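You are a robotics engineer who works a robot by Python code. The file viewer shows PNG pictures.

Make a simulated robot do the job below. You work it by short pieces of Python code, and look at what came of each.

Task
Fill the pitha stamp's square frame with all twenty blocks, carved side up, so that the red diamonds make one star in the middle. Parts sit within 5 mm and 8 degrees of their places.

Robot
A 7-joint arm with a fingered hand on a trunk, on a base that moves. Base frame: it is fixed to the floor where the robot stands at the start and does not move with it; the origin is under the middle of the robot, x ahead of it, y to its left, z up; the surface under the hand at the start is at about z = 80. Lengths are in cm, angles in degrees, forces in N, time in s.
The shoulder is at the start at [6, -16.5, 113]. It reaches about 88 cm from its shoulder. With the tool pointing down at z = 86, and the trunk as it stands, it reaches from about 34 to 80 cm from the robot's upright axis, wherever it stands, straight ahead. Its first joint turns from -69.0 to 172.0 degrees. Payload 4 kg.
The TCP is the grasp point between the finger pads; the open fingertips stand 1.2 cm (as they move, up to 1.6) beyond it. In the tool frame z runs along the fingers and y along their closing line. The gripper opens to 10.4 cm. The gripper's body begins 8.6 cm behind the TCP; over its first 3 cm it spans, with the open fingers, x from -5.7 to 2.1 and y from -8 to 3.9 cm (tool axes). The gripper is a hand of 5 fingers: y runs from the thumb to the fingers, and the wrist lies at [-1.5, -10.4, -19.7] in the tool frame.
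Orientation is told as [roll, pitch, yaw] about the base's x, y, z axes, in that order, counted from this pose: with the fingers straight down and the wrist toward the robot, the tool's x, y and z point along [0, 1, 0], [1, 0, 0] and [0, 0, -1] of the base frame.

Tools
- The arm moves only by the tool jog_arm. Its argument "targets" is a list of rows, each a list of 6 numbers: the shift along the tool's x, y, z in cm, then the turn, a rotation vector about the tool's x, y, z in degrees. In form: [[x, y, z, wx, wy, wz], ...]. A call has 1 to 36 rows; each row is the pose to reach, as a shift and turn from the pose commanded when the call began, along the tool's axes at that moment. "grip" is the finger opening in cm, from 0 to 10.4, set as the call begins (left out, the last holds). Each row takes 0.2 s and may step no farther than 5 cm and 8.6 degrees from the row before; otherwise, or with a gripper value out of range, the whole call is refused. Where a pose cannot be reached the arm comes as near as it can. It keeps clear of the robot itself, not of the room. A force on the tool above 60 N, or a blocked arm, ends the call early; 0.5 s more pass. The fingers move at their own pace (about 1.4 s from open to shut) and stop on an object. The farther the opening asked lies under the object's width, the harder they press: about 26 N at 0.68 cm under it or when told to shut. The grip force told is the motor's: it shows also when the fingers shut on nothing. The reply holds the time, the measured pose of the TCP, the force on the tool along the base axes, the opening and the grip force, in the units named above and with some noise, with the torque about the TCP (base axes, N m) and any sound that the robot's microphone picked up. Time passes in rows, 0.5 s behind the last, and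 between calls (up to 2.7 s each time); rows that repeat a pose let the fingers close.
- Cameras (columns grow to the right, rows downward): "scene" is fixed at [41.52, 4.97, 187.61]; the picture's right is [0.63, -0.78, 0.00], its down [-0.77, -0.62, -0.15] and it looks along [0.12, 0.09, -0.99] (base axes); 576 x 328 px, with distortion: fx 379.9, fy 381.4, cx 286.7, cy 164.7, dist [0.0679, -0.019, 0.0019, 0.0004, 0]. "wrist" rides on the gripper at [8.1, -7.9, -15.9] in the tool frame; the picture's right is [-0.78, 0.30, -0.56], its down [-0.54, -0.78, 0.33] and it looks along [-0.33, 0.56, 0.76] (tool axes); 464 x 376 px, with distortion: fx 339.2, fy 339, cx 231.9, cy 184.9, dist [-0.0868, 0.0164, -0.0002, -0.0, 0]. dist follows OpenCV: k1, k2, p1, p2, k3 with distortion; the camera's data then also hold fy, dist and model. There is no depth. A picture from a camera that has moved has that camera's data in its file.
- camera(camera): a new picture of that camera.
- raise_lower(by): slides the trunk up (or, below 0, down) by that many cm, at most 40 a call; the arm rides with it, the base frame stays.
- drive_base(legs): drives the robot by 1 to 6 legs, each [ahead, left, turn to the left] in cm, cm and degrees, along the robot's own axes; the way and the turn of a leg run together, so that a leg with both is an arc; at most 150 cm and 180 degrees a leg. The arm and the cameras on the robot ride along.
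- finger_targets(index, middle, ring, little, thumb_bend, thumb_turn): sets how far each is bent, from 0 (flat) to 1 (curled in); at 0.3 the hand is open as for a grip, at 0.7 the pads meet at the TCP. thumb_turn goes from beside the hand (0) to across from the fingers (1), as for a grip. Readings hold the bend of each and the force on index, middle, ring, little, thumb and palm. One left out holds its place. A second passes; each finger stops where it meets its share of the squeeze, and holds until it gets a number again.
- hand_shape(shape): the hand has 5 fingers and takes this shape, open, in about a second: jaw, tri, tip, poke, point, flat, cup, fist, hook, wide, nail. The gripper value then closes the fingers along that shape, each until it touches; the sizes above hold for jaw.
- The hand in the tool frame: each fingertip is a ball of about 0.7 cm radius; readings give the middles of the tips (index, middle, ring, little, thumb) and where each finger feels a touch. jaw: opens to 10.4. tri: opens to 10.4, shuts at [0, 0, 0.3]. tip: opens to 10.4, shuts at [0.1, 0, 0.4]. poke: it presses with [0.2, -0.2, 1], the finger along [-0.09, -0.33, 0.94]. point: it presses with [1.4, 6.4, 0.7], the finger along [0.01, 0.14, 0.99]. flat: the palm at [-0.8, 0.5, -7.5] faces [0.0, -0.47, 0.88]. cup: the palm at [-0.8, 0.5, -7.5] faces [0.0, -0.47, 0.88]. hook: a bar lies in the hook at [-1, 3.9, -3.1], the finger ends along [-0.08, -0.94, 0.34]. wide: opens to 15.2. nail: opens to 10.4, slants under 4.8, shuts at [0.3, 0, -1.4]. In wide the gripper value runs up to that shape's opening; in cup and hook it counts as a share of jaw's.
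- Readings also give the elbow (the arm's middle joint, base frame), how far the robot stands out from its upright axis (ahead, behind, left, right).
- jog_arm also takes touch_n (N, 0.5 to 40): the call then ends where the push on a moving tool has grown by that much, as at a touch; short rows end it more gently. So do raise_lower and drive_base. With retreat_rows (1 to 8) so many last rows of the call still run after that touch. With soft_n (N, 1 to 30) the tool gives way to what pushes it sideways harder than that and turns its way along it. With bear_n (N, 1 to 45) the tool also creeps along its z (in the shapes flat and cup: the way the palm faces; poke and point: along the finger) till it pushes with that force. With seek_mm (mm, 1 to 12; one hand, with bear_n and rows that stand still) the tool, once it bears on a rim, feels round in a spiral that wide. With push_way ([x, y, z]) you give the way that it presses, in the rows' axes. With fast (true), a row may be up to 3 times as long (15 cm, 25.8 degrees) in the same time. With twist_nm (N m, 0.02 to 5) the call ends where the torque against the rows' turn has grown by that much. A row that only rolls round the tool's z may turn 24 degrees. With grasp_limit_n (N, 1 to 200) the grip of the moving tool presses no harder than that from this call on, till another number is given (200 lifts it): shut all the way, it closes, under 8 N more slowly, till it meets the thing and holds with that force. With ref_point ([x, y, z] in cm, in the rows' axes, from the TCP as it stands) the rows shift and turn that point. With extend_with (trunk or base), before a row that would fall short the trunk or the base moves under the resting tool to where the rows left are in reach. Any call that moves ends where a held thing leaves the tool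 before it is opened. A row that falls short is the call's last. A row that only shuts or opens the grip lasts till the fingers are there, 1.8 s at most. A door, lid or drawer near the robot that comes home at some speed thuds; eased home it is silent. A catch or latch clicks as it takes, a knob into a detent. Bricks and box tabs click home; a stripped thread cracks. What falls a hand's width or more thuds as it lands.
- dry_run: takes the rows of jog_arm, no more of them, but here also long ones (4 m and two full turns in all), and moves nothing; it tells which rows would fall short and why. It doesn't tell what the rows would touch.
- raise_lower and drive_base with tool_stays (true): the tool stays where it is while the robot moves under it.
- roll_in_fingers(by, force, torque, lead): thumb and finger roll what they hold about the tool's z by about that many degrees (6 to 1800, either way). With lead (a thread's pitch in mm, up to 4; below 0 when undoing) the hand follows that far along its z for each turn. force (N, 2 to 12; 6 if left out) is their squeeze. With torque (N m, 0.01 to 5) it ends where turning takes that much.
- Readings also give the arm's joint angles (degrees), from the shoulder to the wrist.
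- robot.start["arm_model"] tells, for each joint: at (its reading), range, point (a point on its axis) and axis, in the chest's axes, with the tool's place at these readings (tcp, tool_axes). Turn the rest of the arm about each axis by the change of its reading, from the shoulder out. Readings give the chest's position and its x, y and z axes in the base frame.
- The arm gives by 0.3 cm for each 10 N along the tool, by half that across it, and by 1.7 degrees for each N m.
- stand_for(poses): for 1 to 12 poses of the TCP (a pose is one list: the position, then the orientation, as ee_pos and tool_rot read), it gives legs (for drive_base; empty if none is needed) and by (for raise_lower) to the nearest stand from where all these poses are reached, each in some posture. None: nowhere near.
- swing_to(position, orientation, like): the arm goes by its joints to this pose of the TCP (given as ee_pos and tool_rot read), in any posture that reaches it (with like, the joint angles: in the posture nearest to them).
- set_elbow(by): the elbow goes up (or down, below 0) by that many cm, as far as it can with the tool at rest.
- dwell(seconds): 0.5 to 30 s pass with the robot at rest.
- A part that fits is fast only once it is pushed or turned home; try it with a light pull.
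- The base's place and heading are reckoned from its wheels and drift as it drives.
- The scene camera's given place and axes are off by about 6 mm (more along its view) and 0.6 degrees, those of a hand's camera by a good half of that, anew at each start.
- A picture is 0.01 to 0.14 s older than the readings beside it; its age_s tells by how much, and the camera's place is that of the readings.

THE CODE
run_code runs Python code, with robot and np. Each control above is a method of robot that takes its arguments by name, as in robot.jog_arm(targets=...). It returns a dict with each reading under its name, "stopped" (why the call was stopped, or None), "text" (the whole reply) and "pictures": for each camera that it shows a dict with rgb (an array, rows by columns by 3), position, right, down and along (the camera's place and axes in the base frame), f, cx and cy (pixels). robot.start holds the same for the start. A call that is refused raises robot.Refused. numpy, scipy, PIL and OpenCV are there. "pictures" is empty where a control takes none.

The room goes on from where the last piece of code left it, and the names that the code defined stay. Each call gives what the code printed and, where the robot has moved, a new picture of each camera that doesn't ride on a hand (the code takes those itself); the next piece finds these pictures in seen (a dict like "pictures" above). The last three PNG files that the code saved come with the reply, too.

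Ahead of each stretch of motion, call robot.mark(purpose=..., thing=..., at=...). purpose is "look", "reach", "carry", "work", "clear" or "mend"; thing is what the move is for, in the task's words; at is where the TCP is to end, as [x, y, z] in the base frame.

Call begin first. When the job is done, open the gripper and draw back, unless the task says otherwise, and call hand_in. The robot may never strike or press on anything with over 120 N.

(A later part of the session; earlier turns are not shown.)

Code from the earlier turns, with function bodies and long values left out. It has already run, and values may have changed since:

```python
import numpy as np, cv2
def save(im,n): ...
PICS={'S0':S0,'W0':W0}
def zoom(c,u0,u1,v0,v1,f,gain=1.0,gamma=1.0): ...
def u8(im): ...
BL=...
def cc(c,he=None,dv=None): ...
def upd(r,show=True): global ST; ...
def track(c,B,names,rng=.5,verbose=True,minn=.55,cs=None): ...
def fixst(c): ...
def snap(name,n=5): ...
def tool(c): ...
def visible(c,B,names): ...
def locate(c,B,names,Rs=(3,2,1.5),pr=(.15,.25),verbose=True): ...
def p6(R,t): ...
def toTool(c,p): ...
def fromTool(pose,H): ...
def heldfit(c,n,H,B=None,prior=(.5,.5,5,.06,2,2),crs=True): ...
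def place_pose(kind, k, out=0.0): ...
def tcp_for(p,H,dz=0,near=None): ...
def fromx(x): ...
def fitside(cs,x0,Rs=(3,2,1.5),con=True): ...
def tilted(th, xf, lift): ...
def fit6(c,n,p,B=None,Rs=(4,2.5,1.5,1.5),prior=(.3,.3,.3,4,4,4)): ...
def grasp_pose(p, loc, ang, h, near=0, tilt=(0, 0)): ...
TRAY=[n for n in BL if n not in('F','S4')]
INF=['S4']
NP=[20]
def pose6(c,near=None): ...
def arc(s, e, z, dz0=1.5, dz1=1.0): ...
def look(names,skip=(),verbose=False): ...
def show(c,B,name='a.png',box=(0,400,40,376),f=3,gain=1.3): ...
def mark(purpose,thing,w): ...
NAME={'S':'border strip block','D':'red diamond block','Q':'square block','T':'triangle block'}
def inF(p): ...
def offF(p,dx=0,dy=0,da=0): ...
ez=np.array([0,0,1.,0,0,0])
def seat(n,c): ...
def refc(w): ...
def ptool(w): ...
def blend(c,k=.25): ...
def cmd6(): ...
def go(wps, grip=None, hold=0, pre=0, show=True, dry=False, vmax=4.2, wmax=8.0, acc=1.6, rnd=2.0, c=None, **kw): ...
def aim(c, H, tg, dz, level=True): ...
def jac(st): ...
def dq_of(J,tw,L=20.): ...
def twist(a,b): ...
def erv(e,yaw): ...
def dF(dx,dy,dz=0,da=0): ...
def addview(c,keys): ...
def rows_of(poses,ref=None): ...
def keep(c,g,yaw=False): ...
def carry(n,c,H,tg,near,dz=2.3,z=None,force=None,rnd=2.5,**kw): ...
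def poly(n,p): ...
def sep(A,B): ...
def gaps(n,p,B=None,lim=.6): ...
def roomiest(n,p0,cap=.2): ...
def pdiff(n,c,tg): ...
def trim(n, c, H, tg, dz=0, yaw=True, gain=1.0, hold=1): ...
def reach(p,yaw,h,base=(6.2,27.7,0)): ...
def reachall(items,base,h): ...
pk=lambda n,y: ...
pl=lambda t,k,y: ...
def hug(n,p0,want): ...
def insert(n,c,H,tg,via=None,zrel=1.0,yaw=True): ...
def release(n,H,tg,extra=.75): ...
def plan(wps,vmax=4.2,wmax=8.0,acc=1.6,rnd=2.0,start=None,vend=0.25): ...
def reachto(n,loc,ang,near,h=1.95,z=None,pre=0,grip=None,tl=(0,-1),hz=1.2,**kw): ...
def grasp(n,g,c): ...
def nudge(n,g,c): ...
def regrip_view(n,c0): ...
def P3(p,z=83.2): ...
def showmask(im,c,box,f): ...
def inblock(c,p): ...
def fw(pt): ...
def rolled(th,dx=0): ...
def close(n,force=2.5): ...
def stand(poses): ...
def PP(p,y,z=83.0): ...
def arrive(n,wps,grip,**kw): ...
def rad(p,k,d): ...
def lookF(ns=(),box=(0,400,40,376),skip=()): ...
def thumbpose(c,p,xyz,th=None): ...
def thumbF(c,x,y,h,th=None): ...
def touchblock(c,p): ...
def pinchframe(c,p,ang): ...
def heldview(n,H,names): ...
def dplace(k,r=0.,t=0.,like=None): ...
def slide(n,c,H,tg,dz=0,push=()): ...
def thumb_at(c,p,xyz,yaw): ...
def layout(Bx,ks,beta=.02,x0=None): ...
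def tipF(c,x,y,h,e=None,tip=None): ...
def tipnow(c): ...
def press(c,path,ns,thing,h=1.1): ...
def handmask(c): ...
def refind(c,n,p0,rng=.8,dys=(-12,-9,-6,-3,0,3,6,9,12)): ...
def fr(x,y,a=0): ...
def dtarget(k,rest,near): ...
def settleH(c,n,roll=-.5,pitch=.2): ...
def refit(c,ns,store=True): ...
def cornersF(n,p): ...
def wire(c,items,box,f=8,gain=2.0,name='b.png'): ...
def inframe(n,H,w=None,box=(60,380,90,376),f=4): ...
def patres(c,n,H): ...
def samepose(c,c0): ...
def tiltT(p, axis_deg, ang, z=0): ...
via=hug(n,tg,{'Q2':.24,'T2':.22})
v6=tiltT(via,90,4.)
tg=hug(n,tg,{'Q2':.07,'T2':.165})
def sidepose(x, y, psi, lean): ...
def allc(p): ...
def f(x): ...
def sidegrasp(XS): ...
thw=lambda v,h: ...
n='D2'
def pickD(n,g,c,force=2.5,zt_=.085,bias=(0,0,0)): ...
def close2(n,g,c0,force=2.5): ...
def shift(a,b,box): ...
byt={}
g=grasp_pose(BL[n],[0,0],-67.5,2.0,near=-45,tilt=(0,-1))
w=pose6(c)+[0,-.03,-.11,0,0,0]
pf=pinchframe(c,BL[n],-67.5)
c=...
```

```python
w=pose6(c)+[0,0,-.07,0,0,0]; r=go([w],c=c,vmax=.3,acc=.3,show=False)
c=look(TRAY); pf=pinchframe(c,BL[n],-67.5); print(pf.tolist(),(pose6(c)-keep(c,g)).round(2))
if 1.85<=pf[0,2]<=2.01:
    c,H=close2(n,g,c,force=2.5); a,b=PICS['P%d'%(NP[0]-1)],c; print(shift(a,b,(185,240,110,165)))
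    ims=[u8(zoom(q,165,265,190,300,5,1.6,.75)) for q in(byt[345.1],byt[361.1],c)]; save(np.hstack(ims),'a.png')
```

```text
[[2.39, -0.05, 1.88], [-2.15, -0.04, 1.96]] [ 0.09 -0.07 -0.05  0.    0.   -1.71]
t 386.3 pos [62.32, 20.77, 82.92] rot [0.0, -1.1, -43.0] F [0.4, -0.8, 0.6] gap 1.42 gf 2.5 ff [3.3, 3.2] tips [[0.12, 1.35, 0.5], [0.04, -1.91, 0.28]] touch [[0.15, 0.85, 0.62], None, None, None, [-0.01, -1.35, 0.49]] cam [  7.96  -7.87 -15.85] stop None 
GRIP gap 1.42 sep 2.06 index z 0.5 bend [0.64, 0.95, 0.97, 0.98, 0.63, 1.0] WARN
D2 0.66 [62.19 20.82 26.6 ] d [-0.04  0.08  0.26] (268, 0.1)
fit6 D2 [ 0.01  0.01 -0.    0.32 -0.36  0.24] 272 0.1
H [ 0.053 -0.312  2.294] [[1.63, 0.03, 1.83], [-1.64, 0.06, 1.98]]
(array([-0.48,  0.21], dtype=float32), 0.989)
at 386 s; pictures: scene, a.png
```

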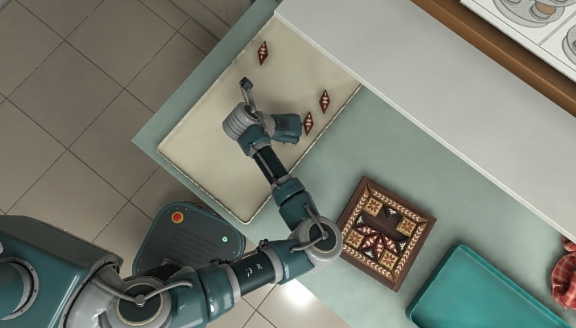

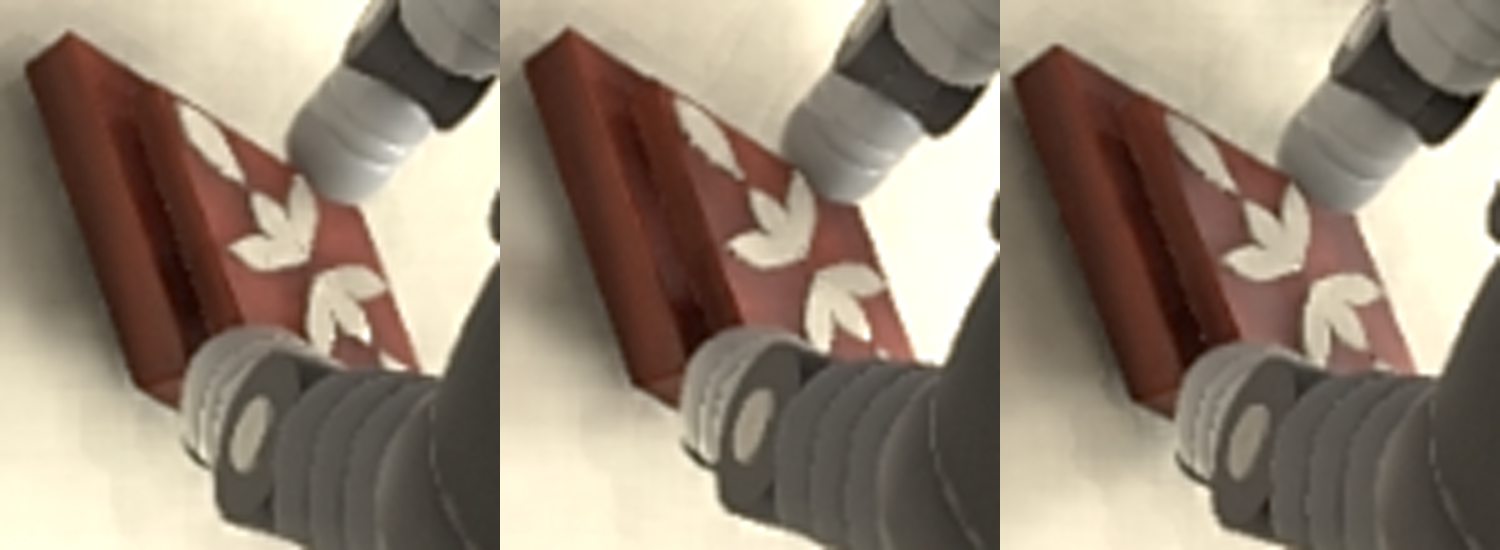

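```python
ca=c; r=go([pose6(c)+ez*.55],c=c,vmax=.3,acc=.3,hold=6); print(r['bend'])
c=look(TRAY,skip=[n]); print('leaves shift',shift(ca,c,(196,240,208,256)))
ims=[u8(zoom(q,165,265,190,300,5,1.6,.75)) for q in(byt[345.1],ca,c)]; save(np.hstack(ims),'a.png')
p=fit6(c,n,fromTool(tool(c),H),{},Rs=(2,1.5,1.5),prior=(.3,.3,.2,3,3,3)); print(p.round(2),toTool(c,p)[1].round(2),pinchframe(c,p,-67.5).tolist(),touchblock(c,p))
```

```text
t 388.0 pos [62.34, 20.73, 83.48] rot [0.1, -1.1, -43.0] F [-0.3, -0.2, -0.1] gap 1.42 gf 2.6 ff [3.0, 3.1] tips [[0.12, 1.35, 0.5], [0.04, -1.91, 0.28]] touch [[0.06, 0.93, 0.5], None, None, None, [-0.02, -1.34, 0.37]] cam [  8.12  -7.88 -15.79] stop None 
   rows 8 q [51.3, 42.9, -77.4, 101.1, 25.3, -98.0, 115.3] elbow [41.74, -2.35, 108.96] chest z 125.19 []
[0.64, 0.96, 0.98, 0.99, 0.63, 1.0]
leaves shift (array([-0.25, -0.01], dtype=float32), 0.98)
fit6 D2 [ 0.03  0.01 -0.01  0.   -0.54 -0.26] 273 0.1
[62.17 20.87 26.56 81.18 -0.12 -0.93] [ 0.08 -0.3   2.31] [[1.63, 0.01, 1.83], [-1.64, 0.05, 2.01]] [[0.43, -1.13, 1.82], None, None, None, [-0.44, 0.97, 1.93]]
at 388 s; pictures: scene, a.png
```

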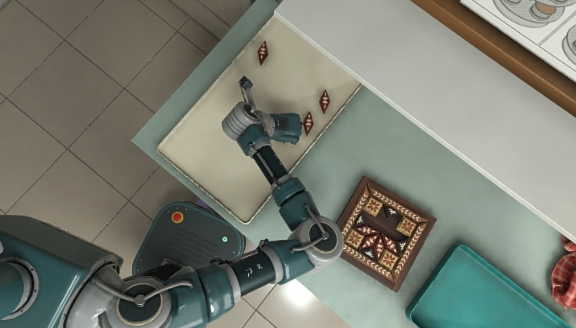

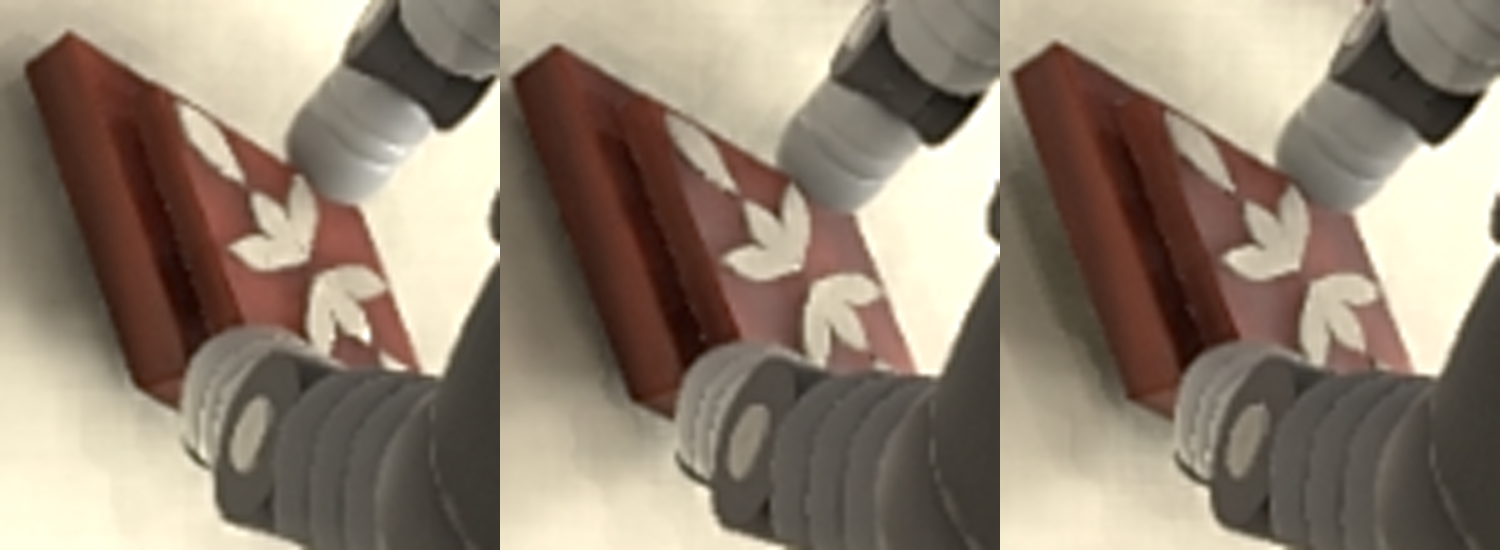

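```python
H=toTool(c,p); near=52.5
def carrylow(n,c,H,tg6,near,dz=2.5,pts=((15.5,82.6),(0.,84.1)),vmax=3.2,acc=1.0,lift=.6,**kw):
    s=cmd6(); w=tcp_for(tg6,H,dz,near); mark('carry',NAME[n[0]],tcp_for(tg6,H,0,near)); W=[s+ez*lift]
    for y,zb in pts:
        u=(y-s[1])/(w[1]-s[1]); q=s+(w-s)*u; q[2]=zb+H[1][2]; W.append(q)
    q=s+(w-s)*.97; q[2]=w[2]+.35; W+=[q,w]
    assert go(W,dry=True,rnd=1.2,vmax=vmax,acc=acc)
    r=go(W,hold=1,rnd=1.2,vmax=vmax,acc=acc,**kw); assert not r['stopped']; TRAY.remove(n) if n in TRAY else None
    c,H=inframe(n,H,w); blend(c); return c,H
c,H=carrylow(n,c,H,v6,near); print(gaps(n,c['B'][n]),pdiff(n,c,via)); print(cornersF(n,c['B'][n]).tolist()); refit(c,['D3','D4','T2','Q2','D8'],store=False)
```

```text
18 every row is in reach
t 392.1 pos [58.3, -20.34, 86.06] rot [1.7, 2.1, 49.8] F [-0.5, -0.5, -0.4] gap 1.41 gf 2.6 ff [2.5, 2.6] tips [[0.12, 1.35, 0.5], [0.04, -1.91, 0.28]] touch [[0.08, 0.96, 0.48], None, None, None, [0.02, -1.33, 0.43]] cam [  8.16  -7.7  -15.76] stop None 
   rows 19 q [48.2, 87.0, -83.6, 60.2, 149.3, -52.9, -90.6] elbow [27.8, -18.51, 122.34] chest z 124.81 []
pattern res 0.47 77
fit6 D2 [-0.05 -0.   -0.01  0.05  0.87 -0.3 ] 280 0.17
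pose [1.29, -3.71, 111.49, 2.43, 4.26, -1.66] tips [[0.64, -1.52, 1.85], [-0.59, 1.51, 2.01]] slip [ 0.032 -0.033  0.011] [0.5 0.7 0.3]
arm err [-0.16 -0.21 -0.06 -0.36 -0.07 -0.25]
{'S3': 0.122, 'Q2': 0.46, 'D8': 0.366, 'T2': -0.113, 'D5': 0.273, 'D4': 0.166, 'D3': -0.255} [0.17157114 0.22107154 0.60505828]
[[-0.08, -0.24, 2.54], [-0.15, -4.28, 2.54], [2.66, -7.19, 2.32], [2.72, -3.14, 2.31]]
D3 [-1.32, -3.7, 66.6] -> [-1.33, -3.69, 66.45] (454, 0.15)
D4 [-3.71, -1.63, 22.13] -> [-3.71, -1.63, 22.26] (497, 0.1)
T2 [0.05, -6.34, 90.15] -> [0.06, -6.33, 90.51] (198, 0.15)
Q2 [5.22, -5.2, -0.13] -> [5.22, -5.19, 0.34] (83, 0.09)
D8 [-1.48, 3.64, -66.85] -> [-1.49, 3.65, -67.14] (404, 0.13)
at 392 s; pictures: scene, a.png
```

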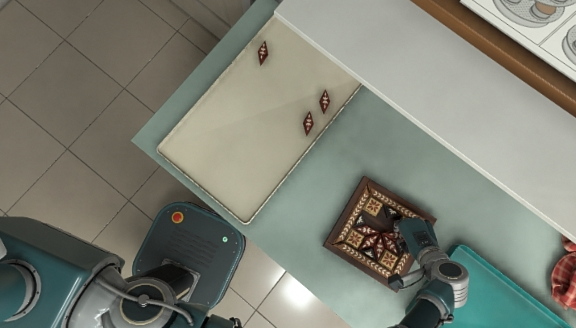

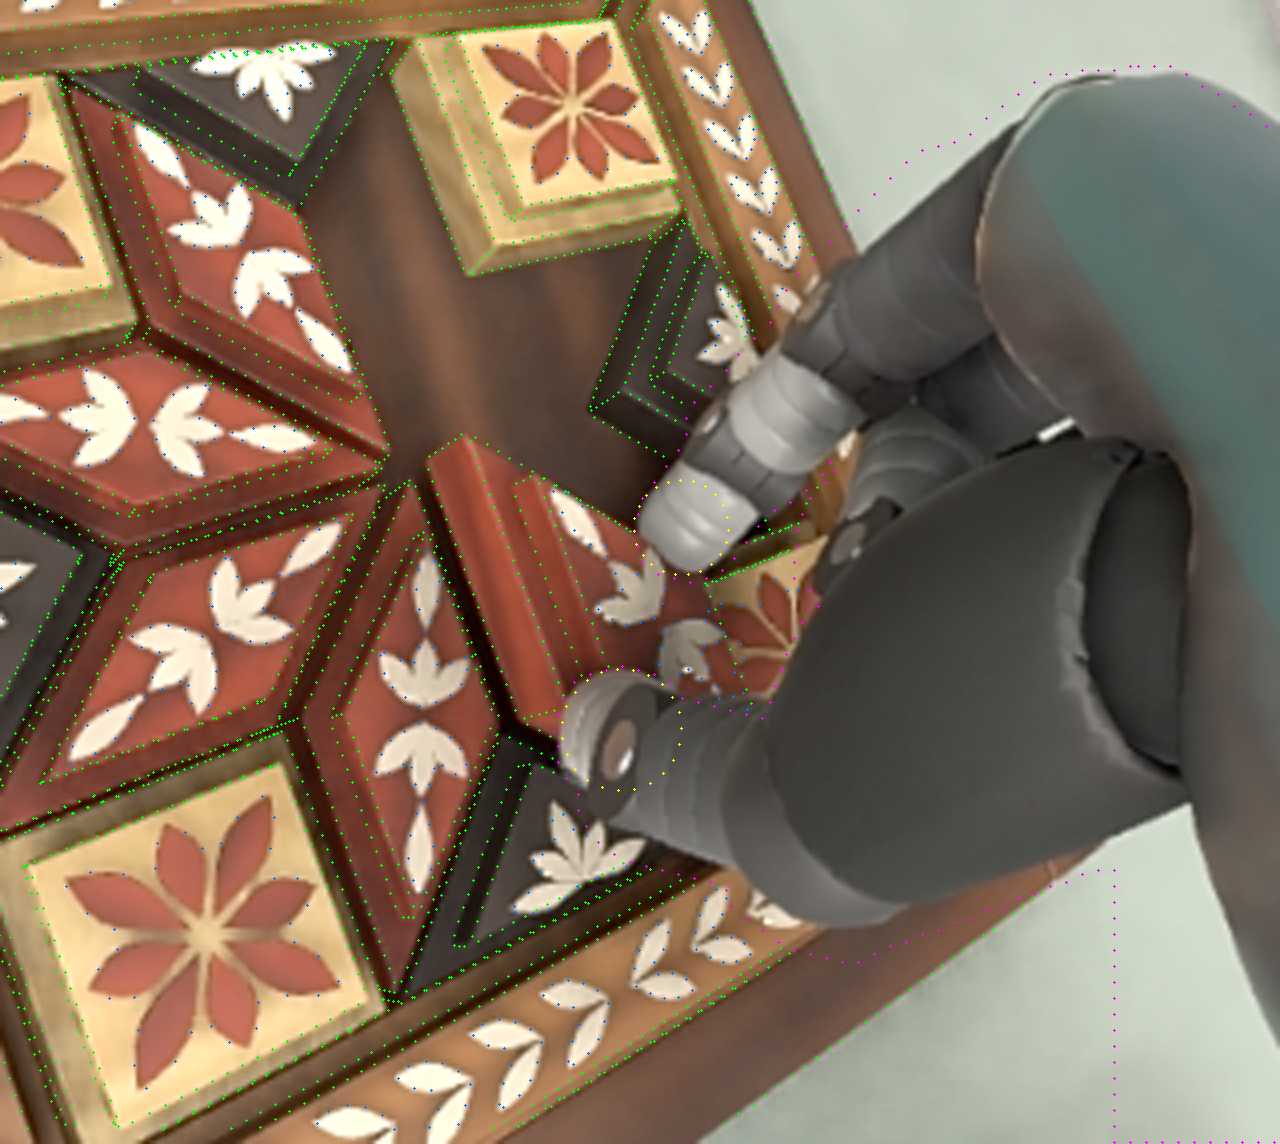

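```python
refit(c,['D3','D4']); via[2]=c['B'][n][2]; via=hug(n,via,{'Q2':.2,'T2':.2}); print(inF(via),gaps(n,via))
c,H=trim(n,c,H,via,dz=-1.05,yaw=False,hold=0); print(cornersF(n,c['B'][n]).tolist()); print({q:cornersF(q,BL[q])[:,:2].tolist() for q in('D3','Q2','T2')})
```

```text
D3 [-1.32, -3.7, 66.6] -> [-1.33, -3.69, 66.45] (454, 0.15)
D4 [-3.71, -1.63, 22.13] -> [-3.71, -1.63, 22.26] (497, 0.1)
[1.54, -3.53, 111.49, 0.0, 0.0, 0.0] {'S3': 0.308, 'Q2': 0.2, 'D8': 0.186, 'T2': 0.2, 'D5': 0.378, 'D4': 0.423, 'D3': 0.011}
t 393.1 F [0.0, -0.9, 0.1] ff [2.7, 2.5] gap 1.41 step [ 0.21  0.22 -1.05  0.    0.    0.  ]
pattern res 0.3 76
fit6 D2 [ 0.01  0.01  0.   -0.   -1.19  0.65] 270 0.14
pose [1.41, -3.59, 112.08, 1.4, 3.24, -1.09] tips [[0.6, -1.54, 1.83], [-0.6, 1.49, 2.02]] slip [-0.006  0.014 -0.004] [-0.8 -0.9 -0.6]
arm err [-0.11 -0.08  0.02  0.03  0.01 -0.08]
gaps {'S3': 0.261, 'Q2': 0.34, 'D8': 0.224, 'T2': 0.098, 'D5': 0.209, 'D4': 0.257, 'D3': -0.155} off [ 0.11  0.07 -0.59]
[[0.01, -0.12, 1.47], [-0.02, -4.17, 1.49], [2.82, -7.05, 1.33], [2.84, -3.0, 1.31]]
{'D3': [[0.16, -0.27], [-2.75, -3.08], [-2.83, -7.12], [0.09, -4.31]], 'Q2': [[7.26, -7.25], [7.27, -3.15], [3.18, -3.15], [3.17, -7.24]], 'T2': [[0.04, -4.43], [-2.79, -7.28], [2.89, -7.26]]}
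at 393 s; pictures: scene, a.png
```

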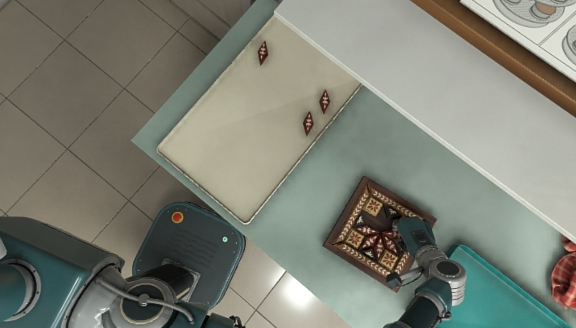

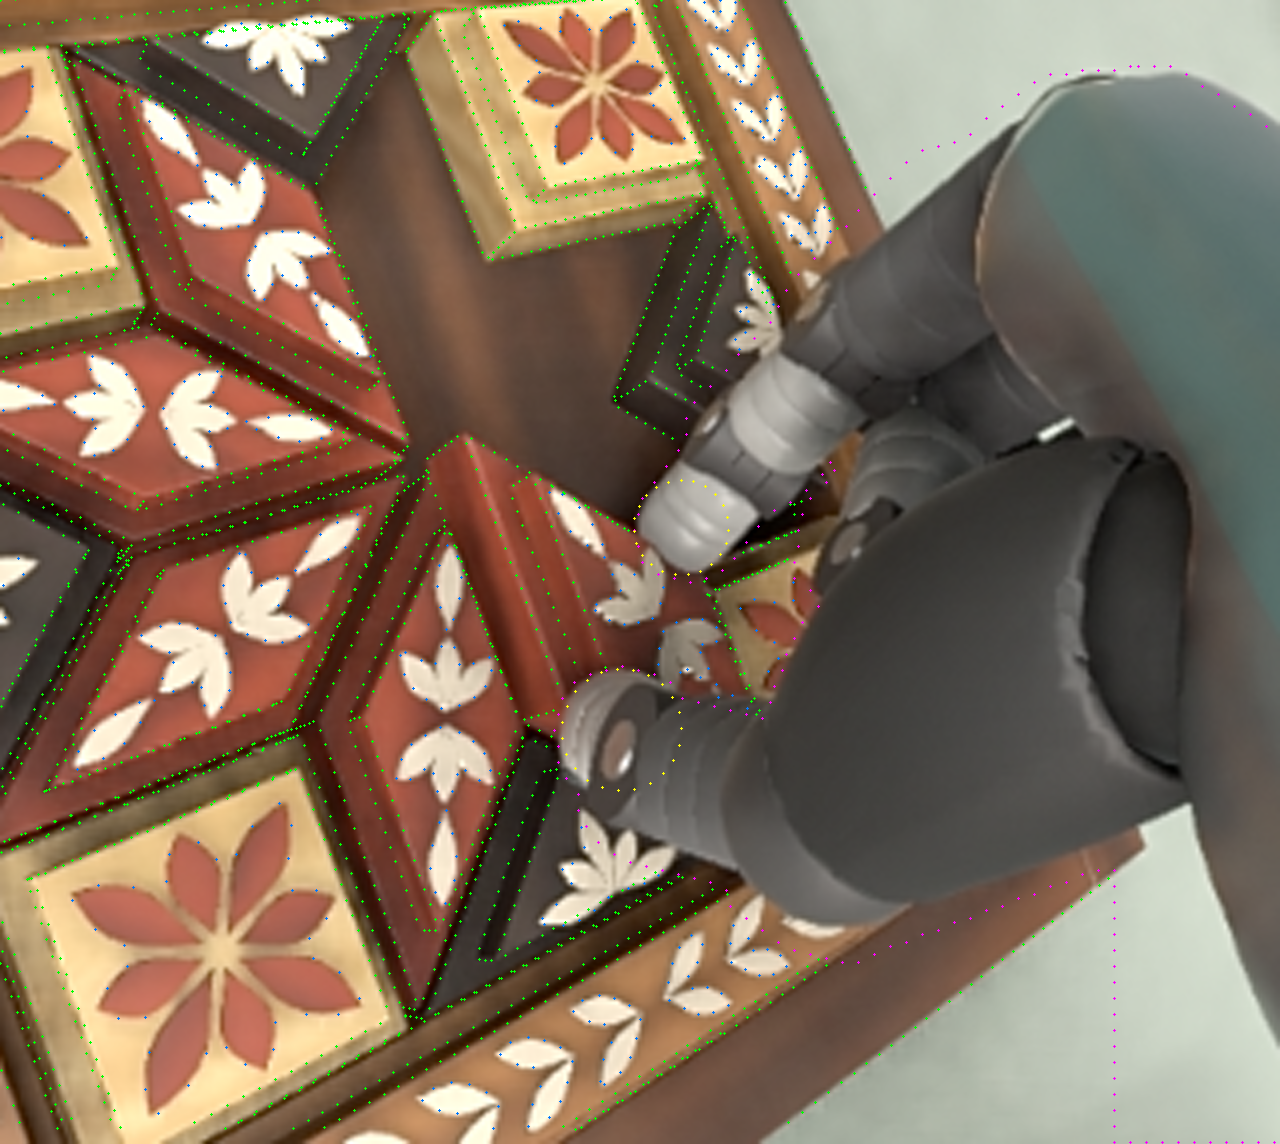

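```python
tg[2]=c['B'][n][2]; tg=hug(n,tg,{'Q2':.05,'T2':.17}); print(inF(tg),gaps(n,tg))
p=c['B'][n]; d=tg[:2]-p[:2]; s=pose6(c); w=s+[d[0],d[1],-.08,0,0,0]; m=s+[d[0]*.3,d[1]*.1,-.07,0,0,0]
r=go([m,w],c=c,vmax=.2,acc=.3,rnd=.05,show=False); print(r['contact_force'],r['finger forces'])
Hp=H; c,H=inframe(n,H,w); print(cornersF(n,c['B'][n]).tolist(),gaps(n,c['B'][n])); pr=fromTool(tool(c),Hp); print('rigid',cornersF(n,pr).tolist(),gaps(n,pr))
B=c['B']; wire(c,[(n,pr,0,(0,255,0)),('D3',B['D3'],1.35,(0,200,255)),('T2',B['T2'],1.35,(255,0,255)),('Q2',B['Q2'],1.35,(255,255,255))],(140,270,180,310),f=8,gain=2)
```

```text
[1.7, -3.77, 112.08, 0.0, 0.0, 0.0] {'S3': 0.077, 'Q2': 0.05, 'D8': 0.302, 'T2': 0.17, 'D5': 0.496, 'D4': 0.543, 'D3': 0.132}
[-0.8, -0.3, 0.3] [2.5, 0.0, 0.0, 0.0, 2.8, 0.0]
pattern res 0.59 77
fit6 D2 [-0.09  0.06  0.    1.48  1.94 -1.17] 282 0.16
pose [1.66, -3.67, 110.85, 1.27, 4.24, -3.31] tips [[0.6, -1.55, 1.83], [-0.64, 1.46, 2.03]] slip [ 0.11  -0.014 -0.001] [0.1 2.5 1.1]
arm err [ 0.05  0.03 -0.06 -0.02  0.02 -0.03]
[[0.33, -0.19, 1.48], [0.22, -4.23, 1.38], [2.99, -7.16, 1.05], [3.1, -3.12, 1.15]] {'S3': 0.151, 'Q2': 0.079, 'D8': 0.353, 'T2': 0.144, 'D5': 0.543, 'D4': 0.585, 'D3': 0.135}
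rigid [[0.34, -0.28, 1.33], [0.32, -4.33, 1.35], [3.15, -7.21, 1.19], [3.18, -3.16, 1.17]] {'S3': 0.103, 'Q2': 0.002, 'D8': 0.355, 'T2': 0.223, 'D5': 0.548, 'D4': 0.596, 'D3': 0.185}
at 394 s; pictures: scene, a.png, b.png
```

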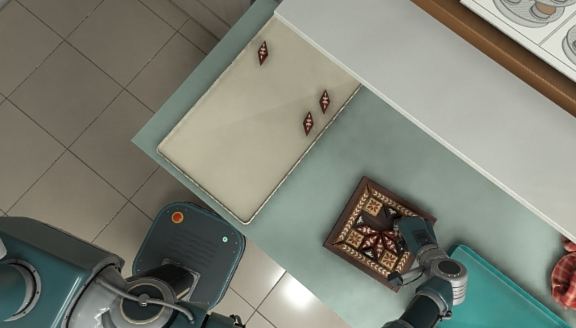

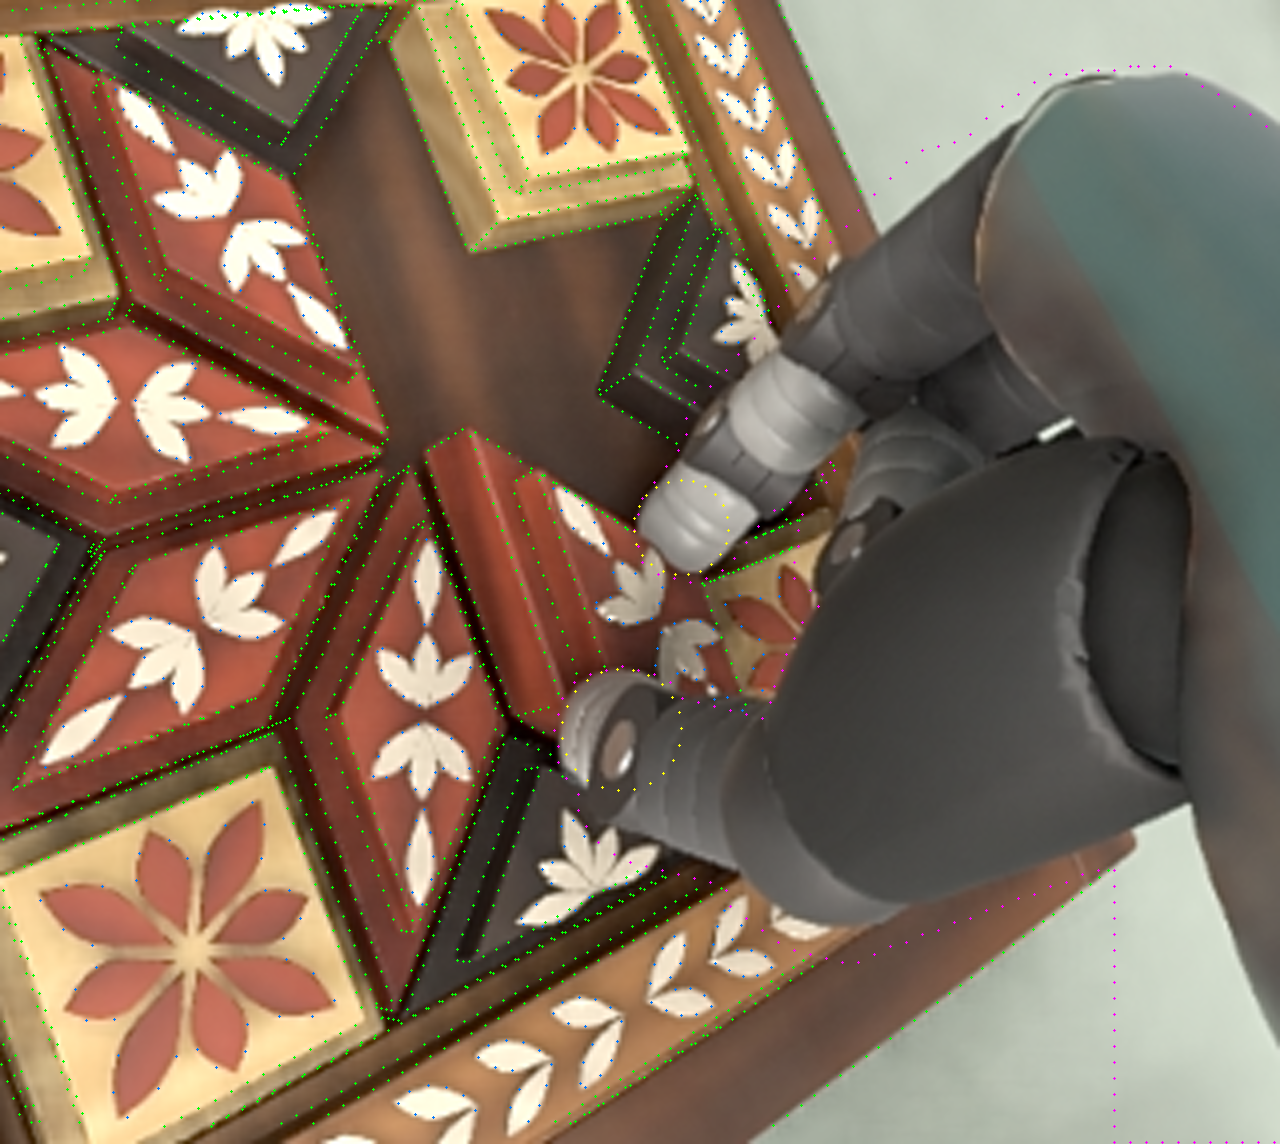

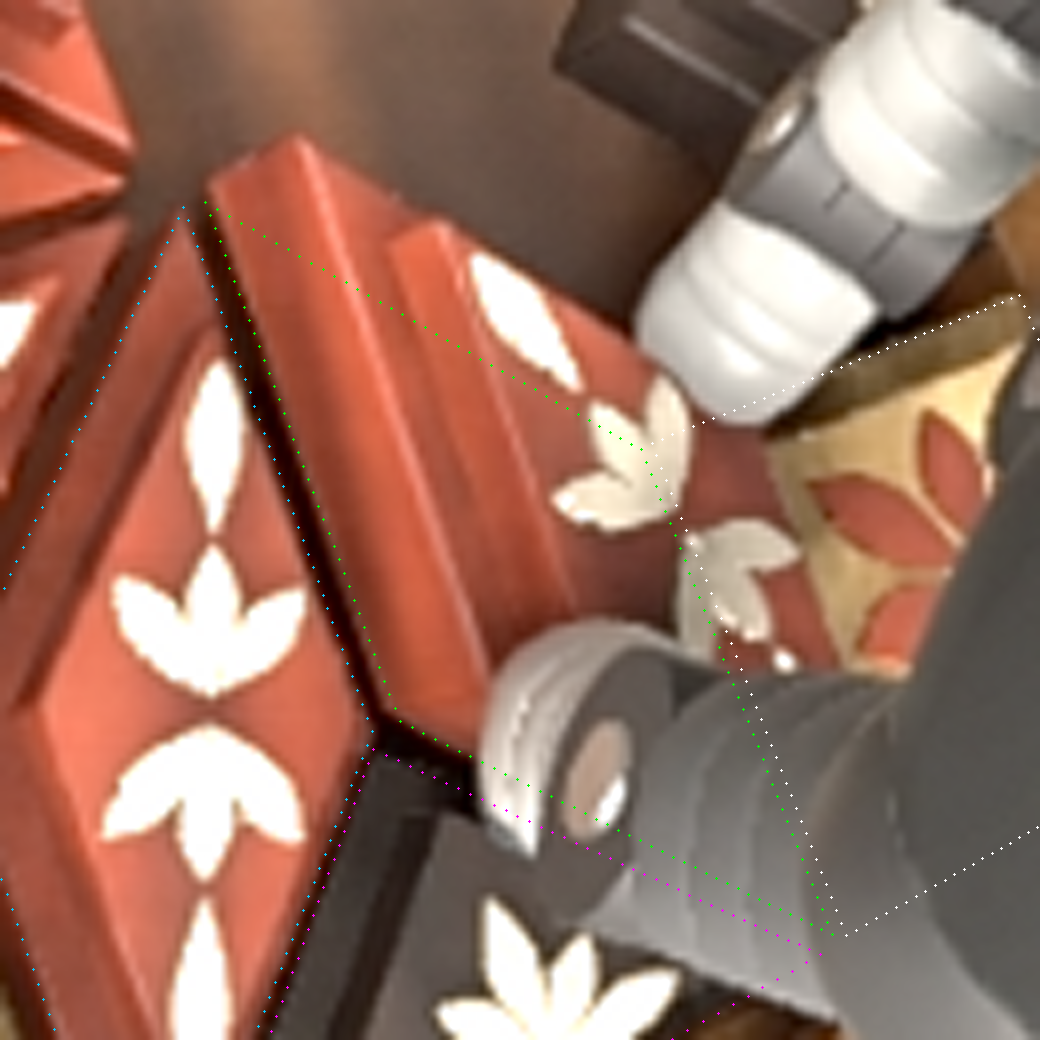

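```python
s=pose6(c); w=s+[0,-.02,-.21,0,0,0]
r=go([w],c=c,vmax=.2,acc=.3,show=False); print(r['contact_force'],r['finger forces'],r['finger_gap'])
Hp=H; c,H=inframe(n,H,w); print(cornersF(n,c['B'][n]).tolist(),gaps(n,c['B'][n])); pr=fromTool(tool(c),Hp); print('rigid',cornersF(n,pr).tolist(),gaps(n,pr))
B=c['B']; wire(c,[(n,pr,0,(0,255,0)),('D3',B['D3'],1.35,(0,200,255)),('T2',B['T2'],1.35,(255,0,255)),('Q2',B['Q2'],1.35,(255,255,255))],(140,270,180,310),f=8,gain=2)
```

```text
[-0.8, 0.1, 0.4] [2.4, 0.1, 0.1, 0.1, 2.8, 0.0] 1.41
pattern res 0.52 80
fit6 D2 [-0.09  0.07  0.01  1.85  2.53 -0.17] 290 0.15
pose [1.65, -3.63, 110.59, 1.17, 5.6, -6.15] tips [[0.66, -1.67, 2.0], [-0.65, 1.46, 2.03]] slip [ 0.116 -0.007 -0.003] [0.2 3.1 0.1]
arm err [ 0.08 -0.01  0.1   0.01 -0.    0.03]
[[0.35, -0.15, 1.57], [0.22, -4.19, 1.32], [2.96, -7.11, 0.77], [3.09, -3.08, 1.02]] {'S3': 0.201, 'Q2': 0.094, 'D8': 0.365, 'T2': 0.157, 'D5': 0.554, 'D4': 0.595, 'D3': 0.129}
rigid [[0.41, -0.23, 1.38], [0.3, -4.27, 1.28], [3.07, -7.2, 0.94], [3.18, -3.16, 1.05]] {'S3': 0.112, 'Q2': 0.005, 'D8': 0.426, 'T2': 0.171, 'D3': 0.21}
at 394 s; pictures: scene, a.png, b.png
```

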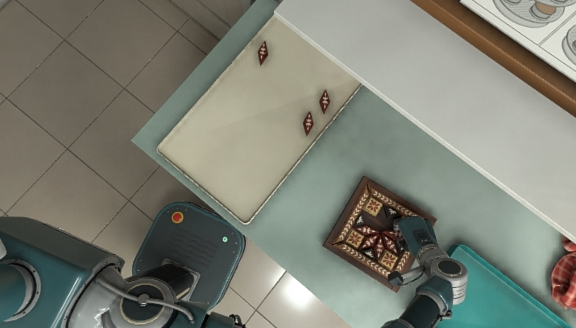

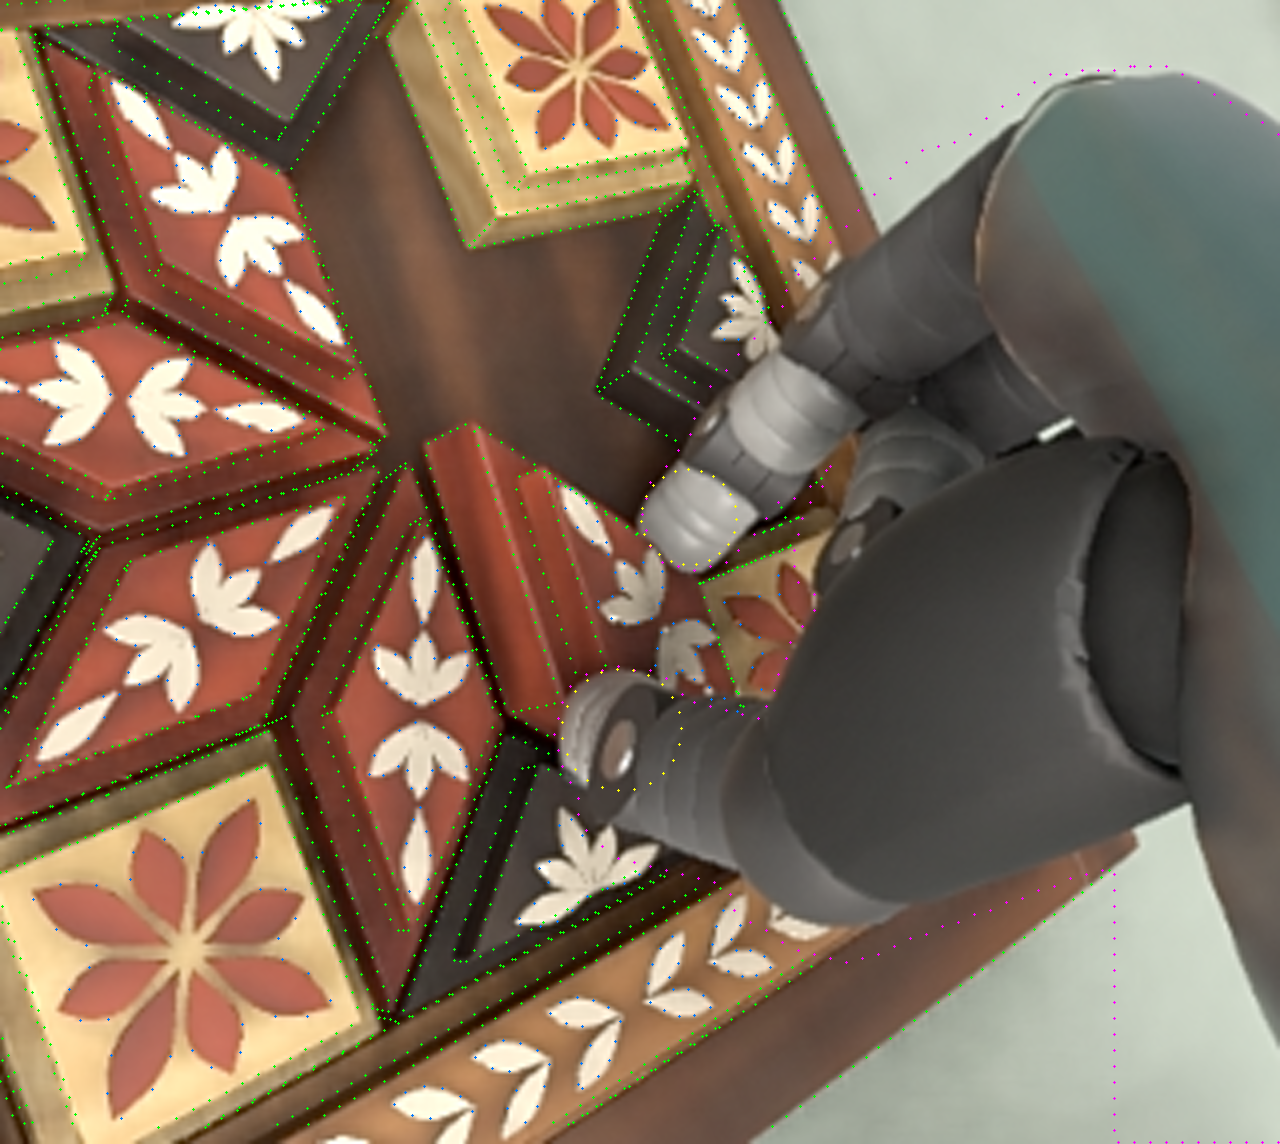

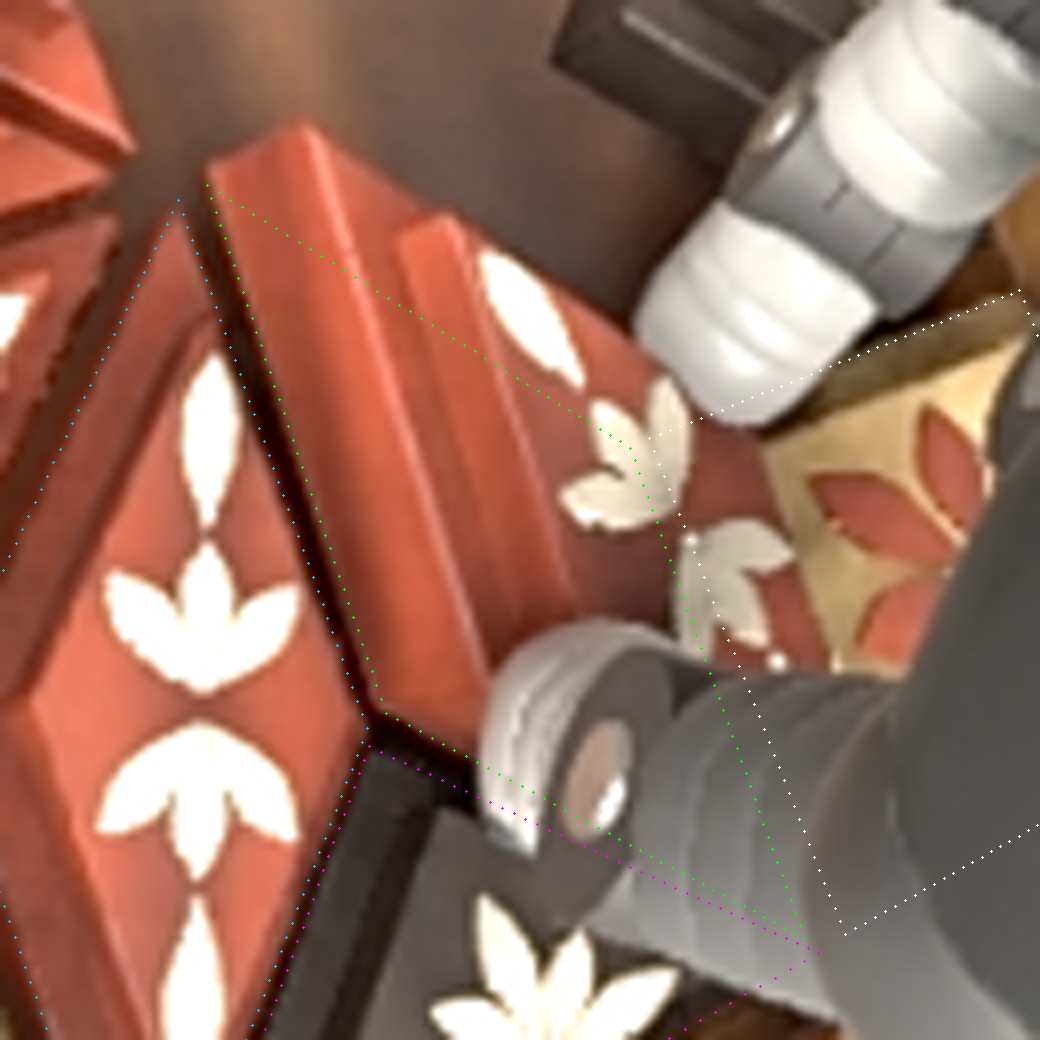

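```python
mark('clear',NAME['D'],cmd6()); c=release(n,H,tg,extra=.25); refit(c,['D3','Q2','T2'],store=False)
```

```text
fit6 D2 [ 0.01 -0.    0.04 -0.04 -0.77 -0.09] 259 0.11
t 395.6 landed 0.83 [1.55, -3.6, 112.01, 0.0, 0.0, 0.0] (258, 0.12) 6dof [1.56, -3.6, 111.92, 0.04, -0.65, 0.41] gaps {'S3': 0.247, 'Q2': 0.2, 'D8': 0.156, 'T2': 0.181, 'D5': 0.349, 'D4': 0.397, 'D3': -0.015} ff [0.0, 0.1] []
D3 [-1.33, -3.69, 66.45] -> [-1.44, -3.69, 66.23] (435, 0.15)
Q2 [5.22, -5.2, -0.13] -> [5.2, -5.19, 0.08] (178, 0.12)
T2 [0.05, -6.34, 90.15] -> [0.07, -6.33, 90.32] (199, 0.12)
at 396 s; pictures: scene, a.png
```

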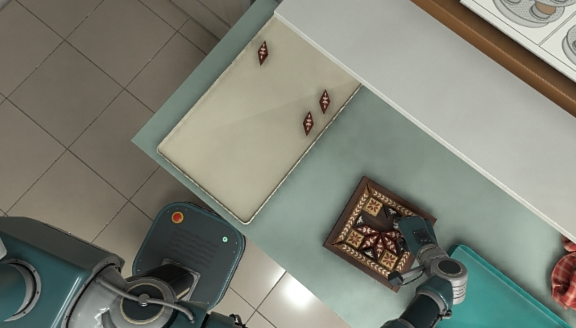

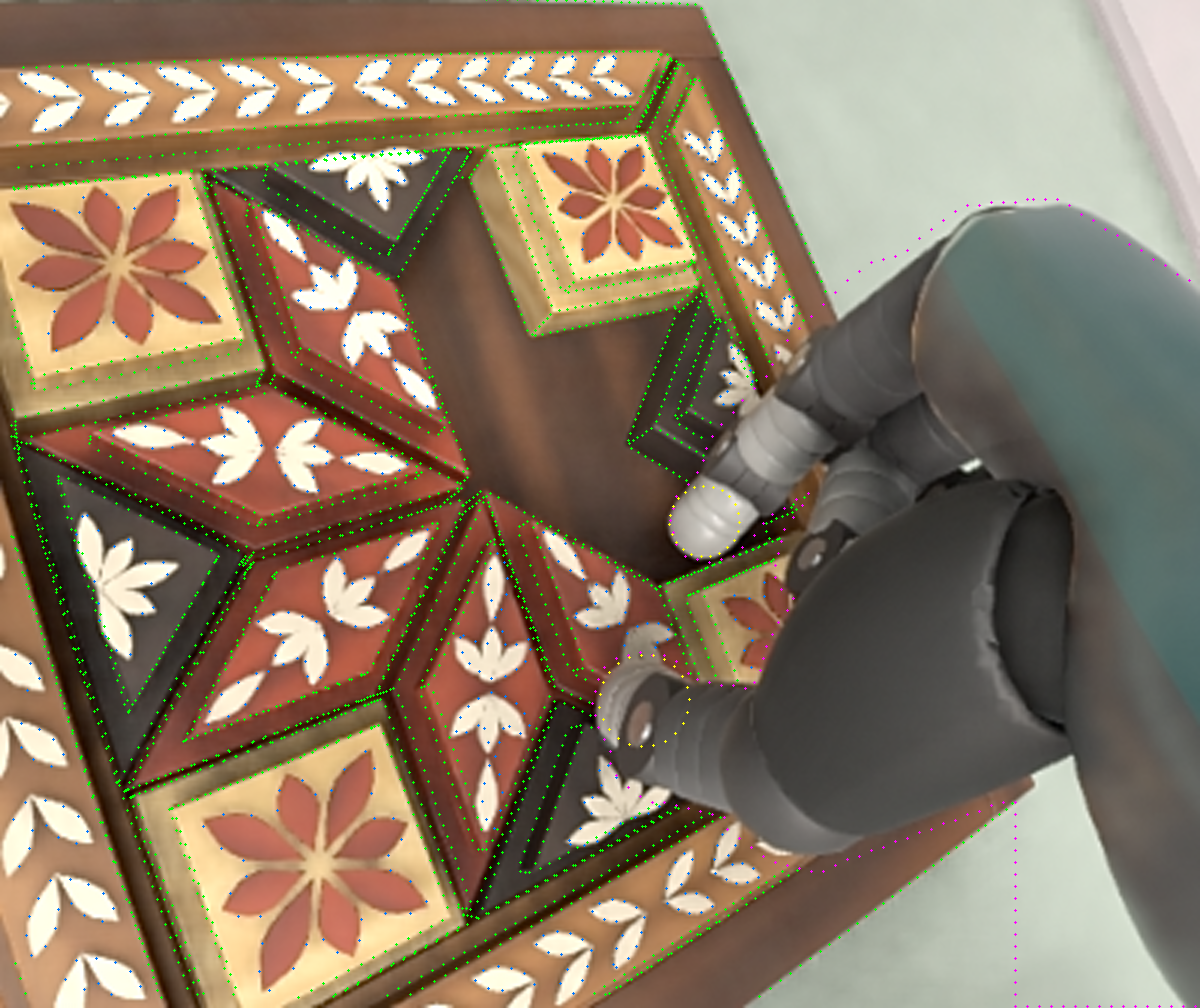

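```python
refit(c,['D3','T2']); P,gg=layout({q:BL[q] for q in INF},[0,1,7]); print({k:inF(v)[:3] for k,v in P.items()}); print({k:float(v) for k,v in gg.items()})
n='D6'; c,g=reachto(n,[0,0],-67.5,-35,h=1.99,z=87.3)
```

```text
D3 [-1.33, -3.69, 66.45] -> [-1.44, -3.69, 66.23] (435, 0.15)
T2 [0.05, -6.34, 90.15] -> [0.07, -6.33, 90.24] (199, 0.11)
{'D0_': [3.66, 1.55, 22.77], 'D1_': [1.54, 3.67, 67.8], 'D7_': [3.73, -1.51, -22.86]}
{('D0_', 'S4'): 0.23, ('D0_', 'Q1'): 0.16, ('D0_', 'T4'): 0.14, ('D0_', 'D1_'): 0.14, ('D0_', 'D7_'): 0.16, ('D1_', 'S1'): 0.15, ('D1_', 'Q1'): 0.16, ('D1_', 'T3'): 0.25, ('D1_', 'D8'): 0.13, ('D7_', 'S4'): 0.16, ('D7_', 'Q2'): 0.19, ('D7_', 'T4'): 0.25, ('D7_', 'D2'): 0.15}
16 every row is in reach
t 399.4 pos [68.09, 17.11, 84.04] rot [0.1, -0.8, -35.1] F [0.6, -0.4, -0.4] gap 2.56 gf 0.1 ff [0.1, 0.0] tips [[0.03, 2.07, 0.39], [0.01, -2.17, 0.27]] touch None cam [  8.11  -8.07 -15.89] stop None 
   rows 16 q [56.6, 47.6, -80.3, 94.5, 28.4, -84.0, 104.2] elbow [42.02, -4.11, 112.02] chest z 125.1 []
loc ['D6', 'D7'] dv [ 0.05 -0.04 -0.01 -0.1  -0.05  0.01] n 768 med 0.12
D6 0.75 [68.11 17.37 32.58] d [0.01 0.   0.14] (341, 0.11)
arm err [-0.15 -0.19 -0.1  -0.03  0.05  0.05]
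at 399 s; pictures: scene, a.png
```

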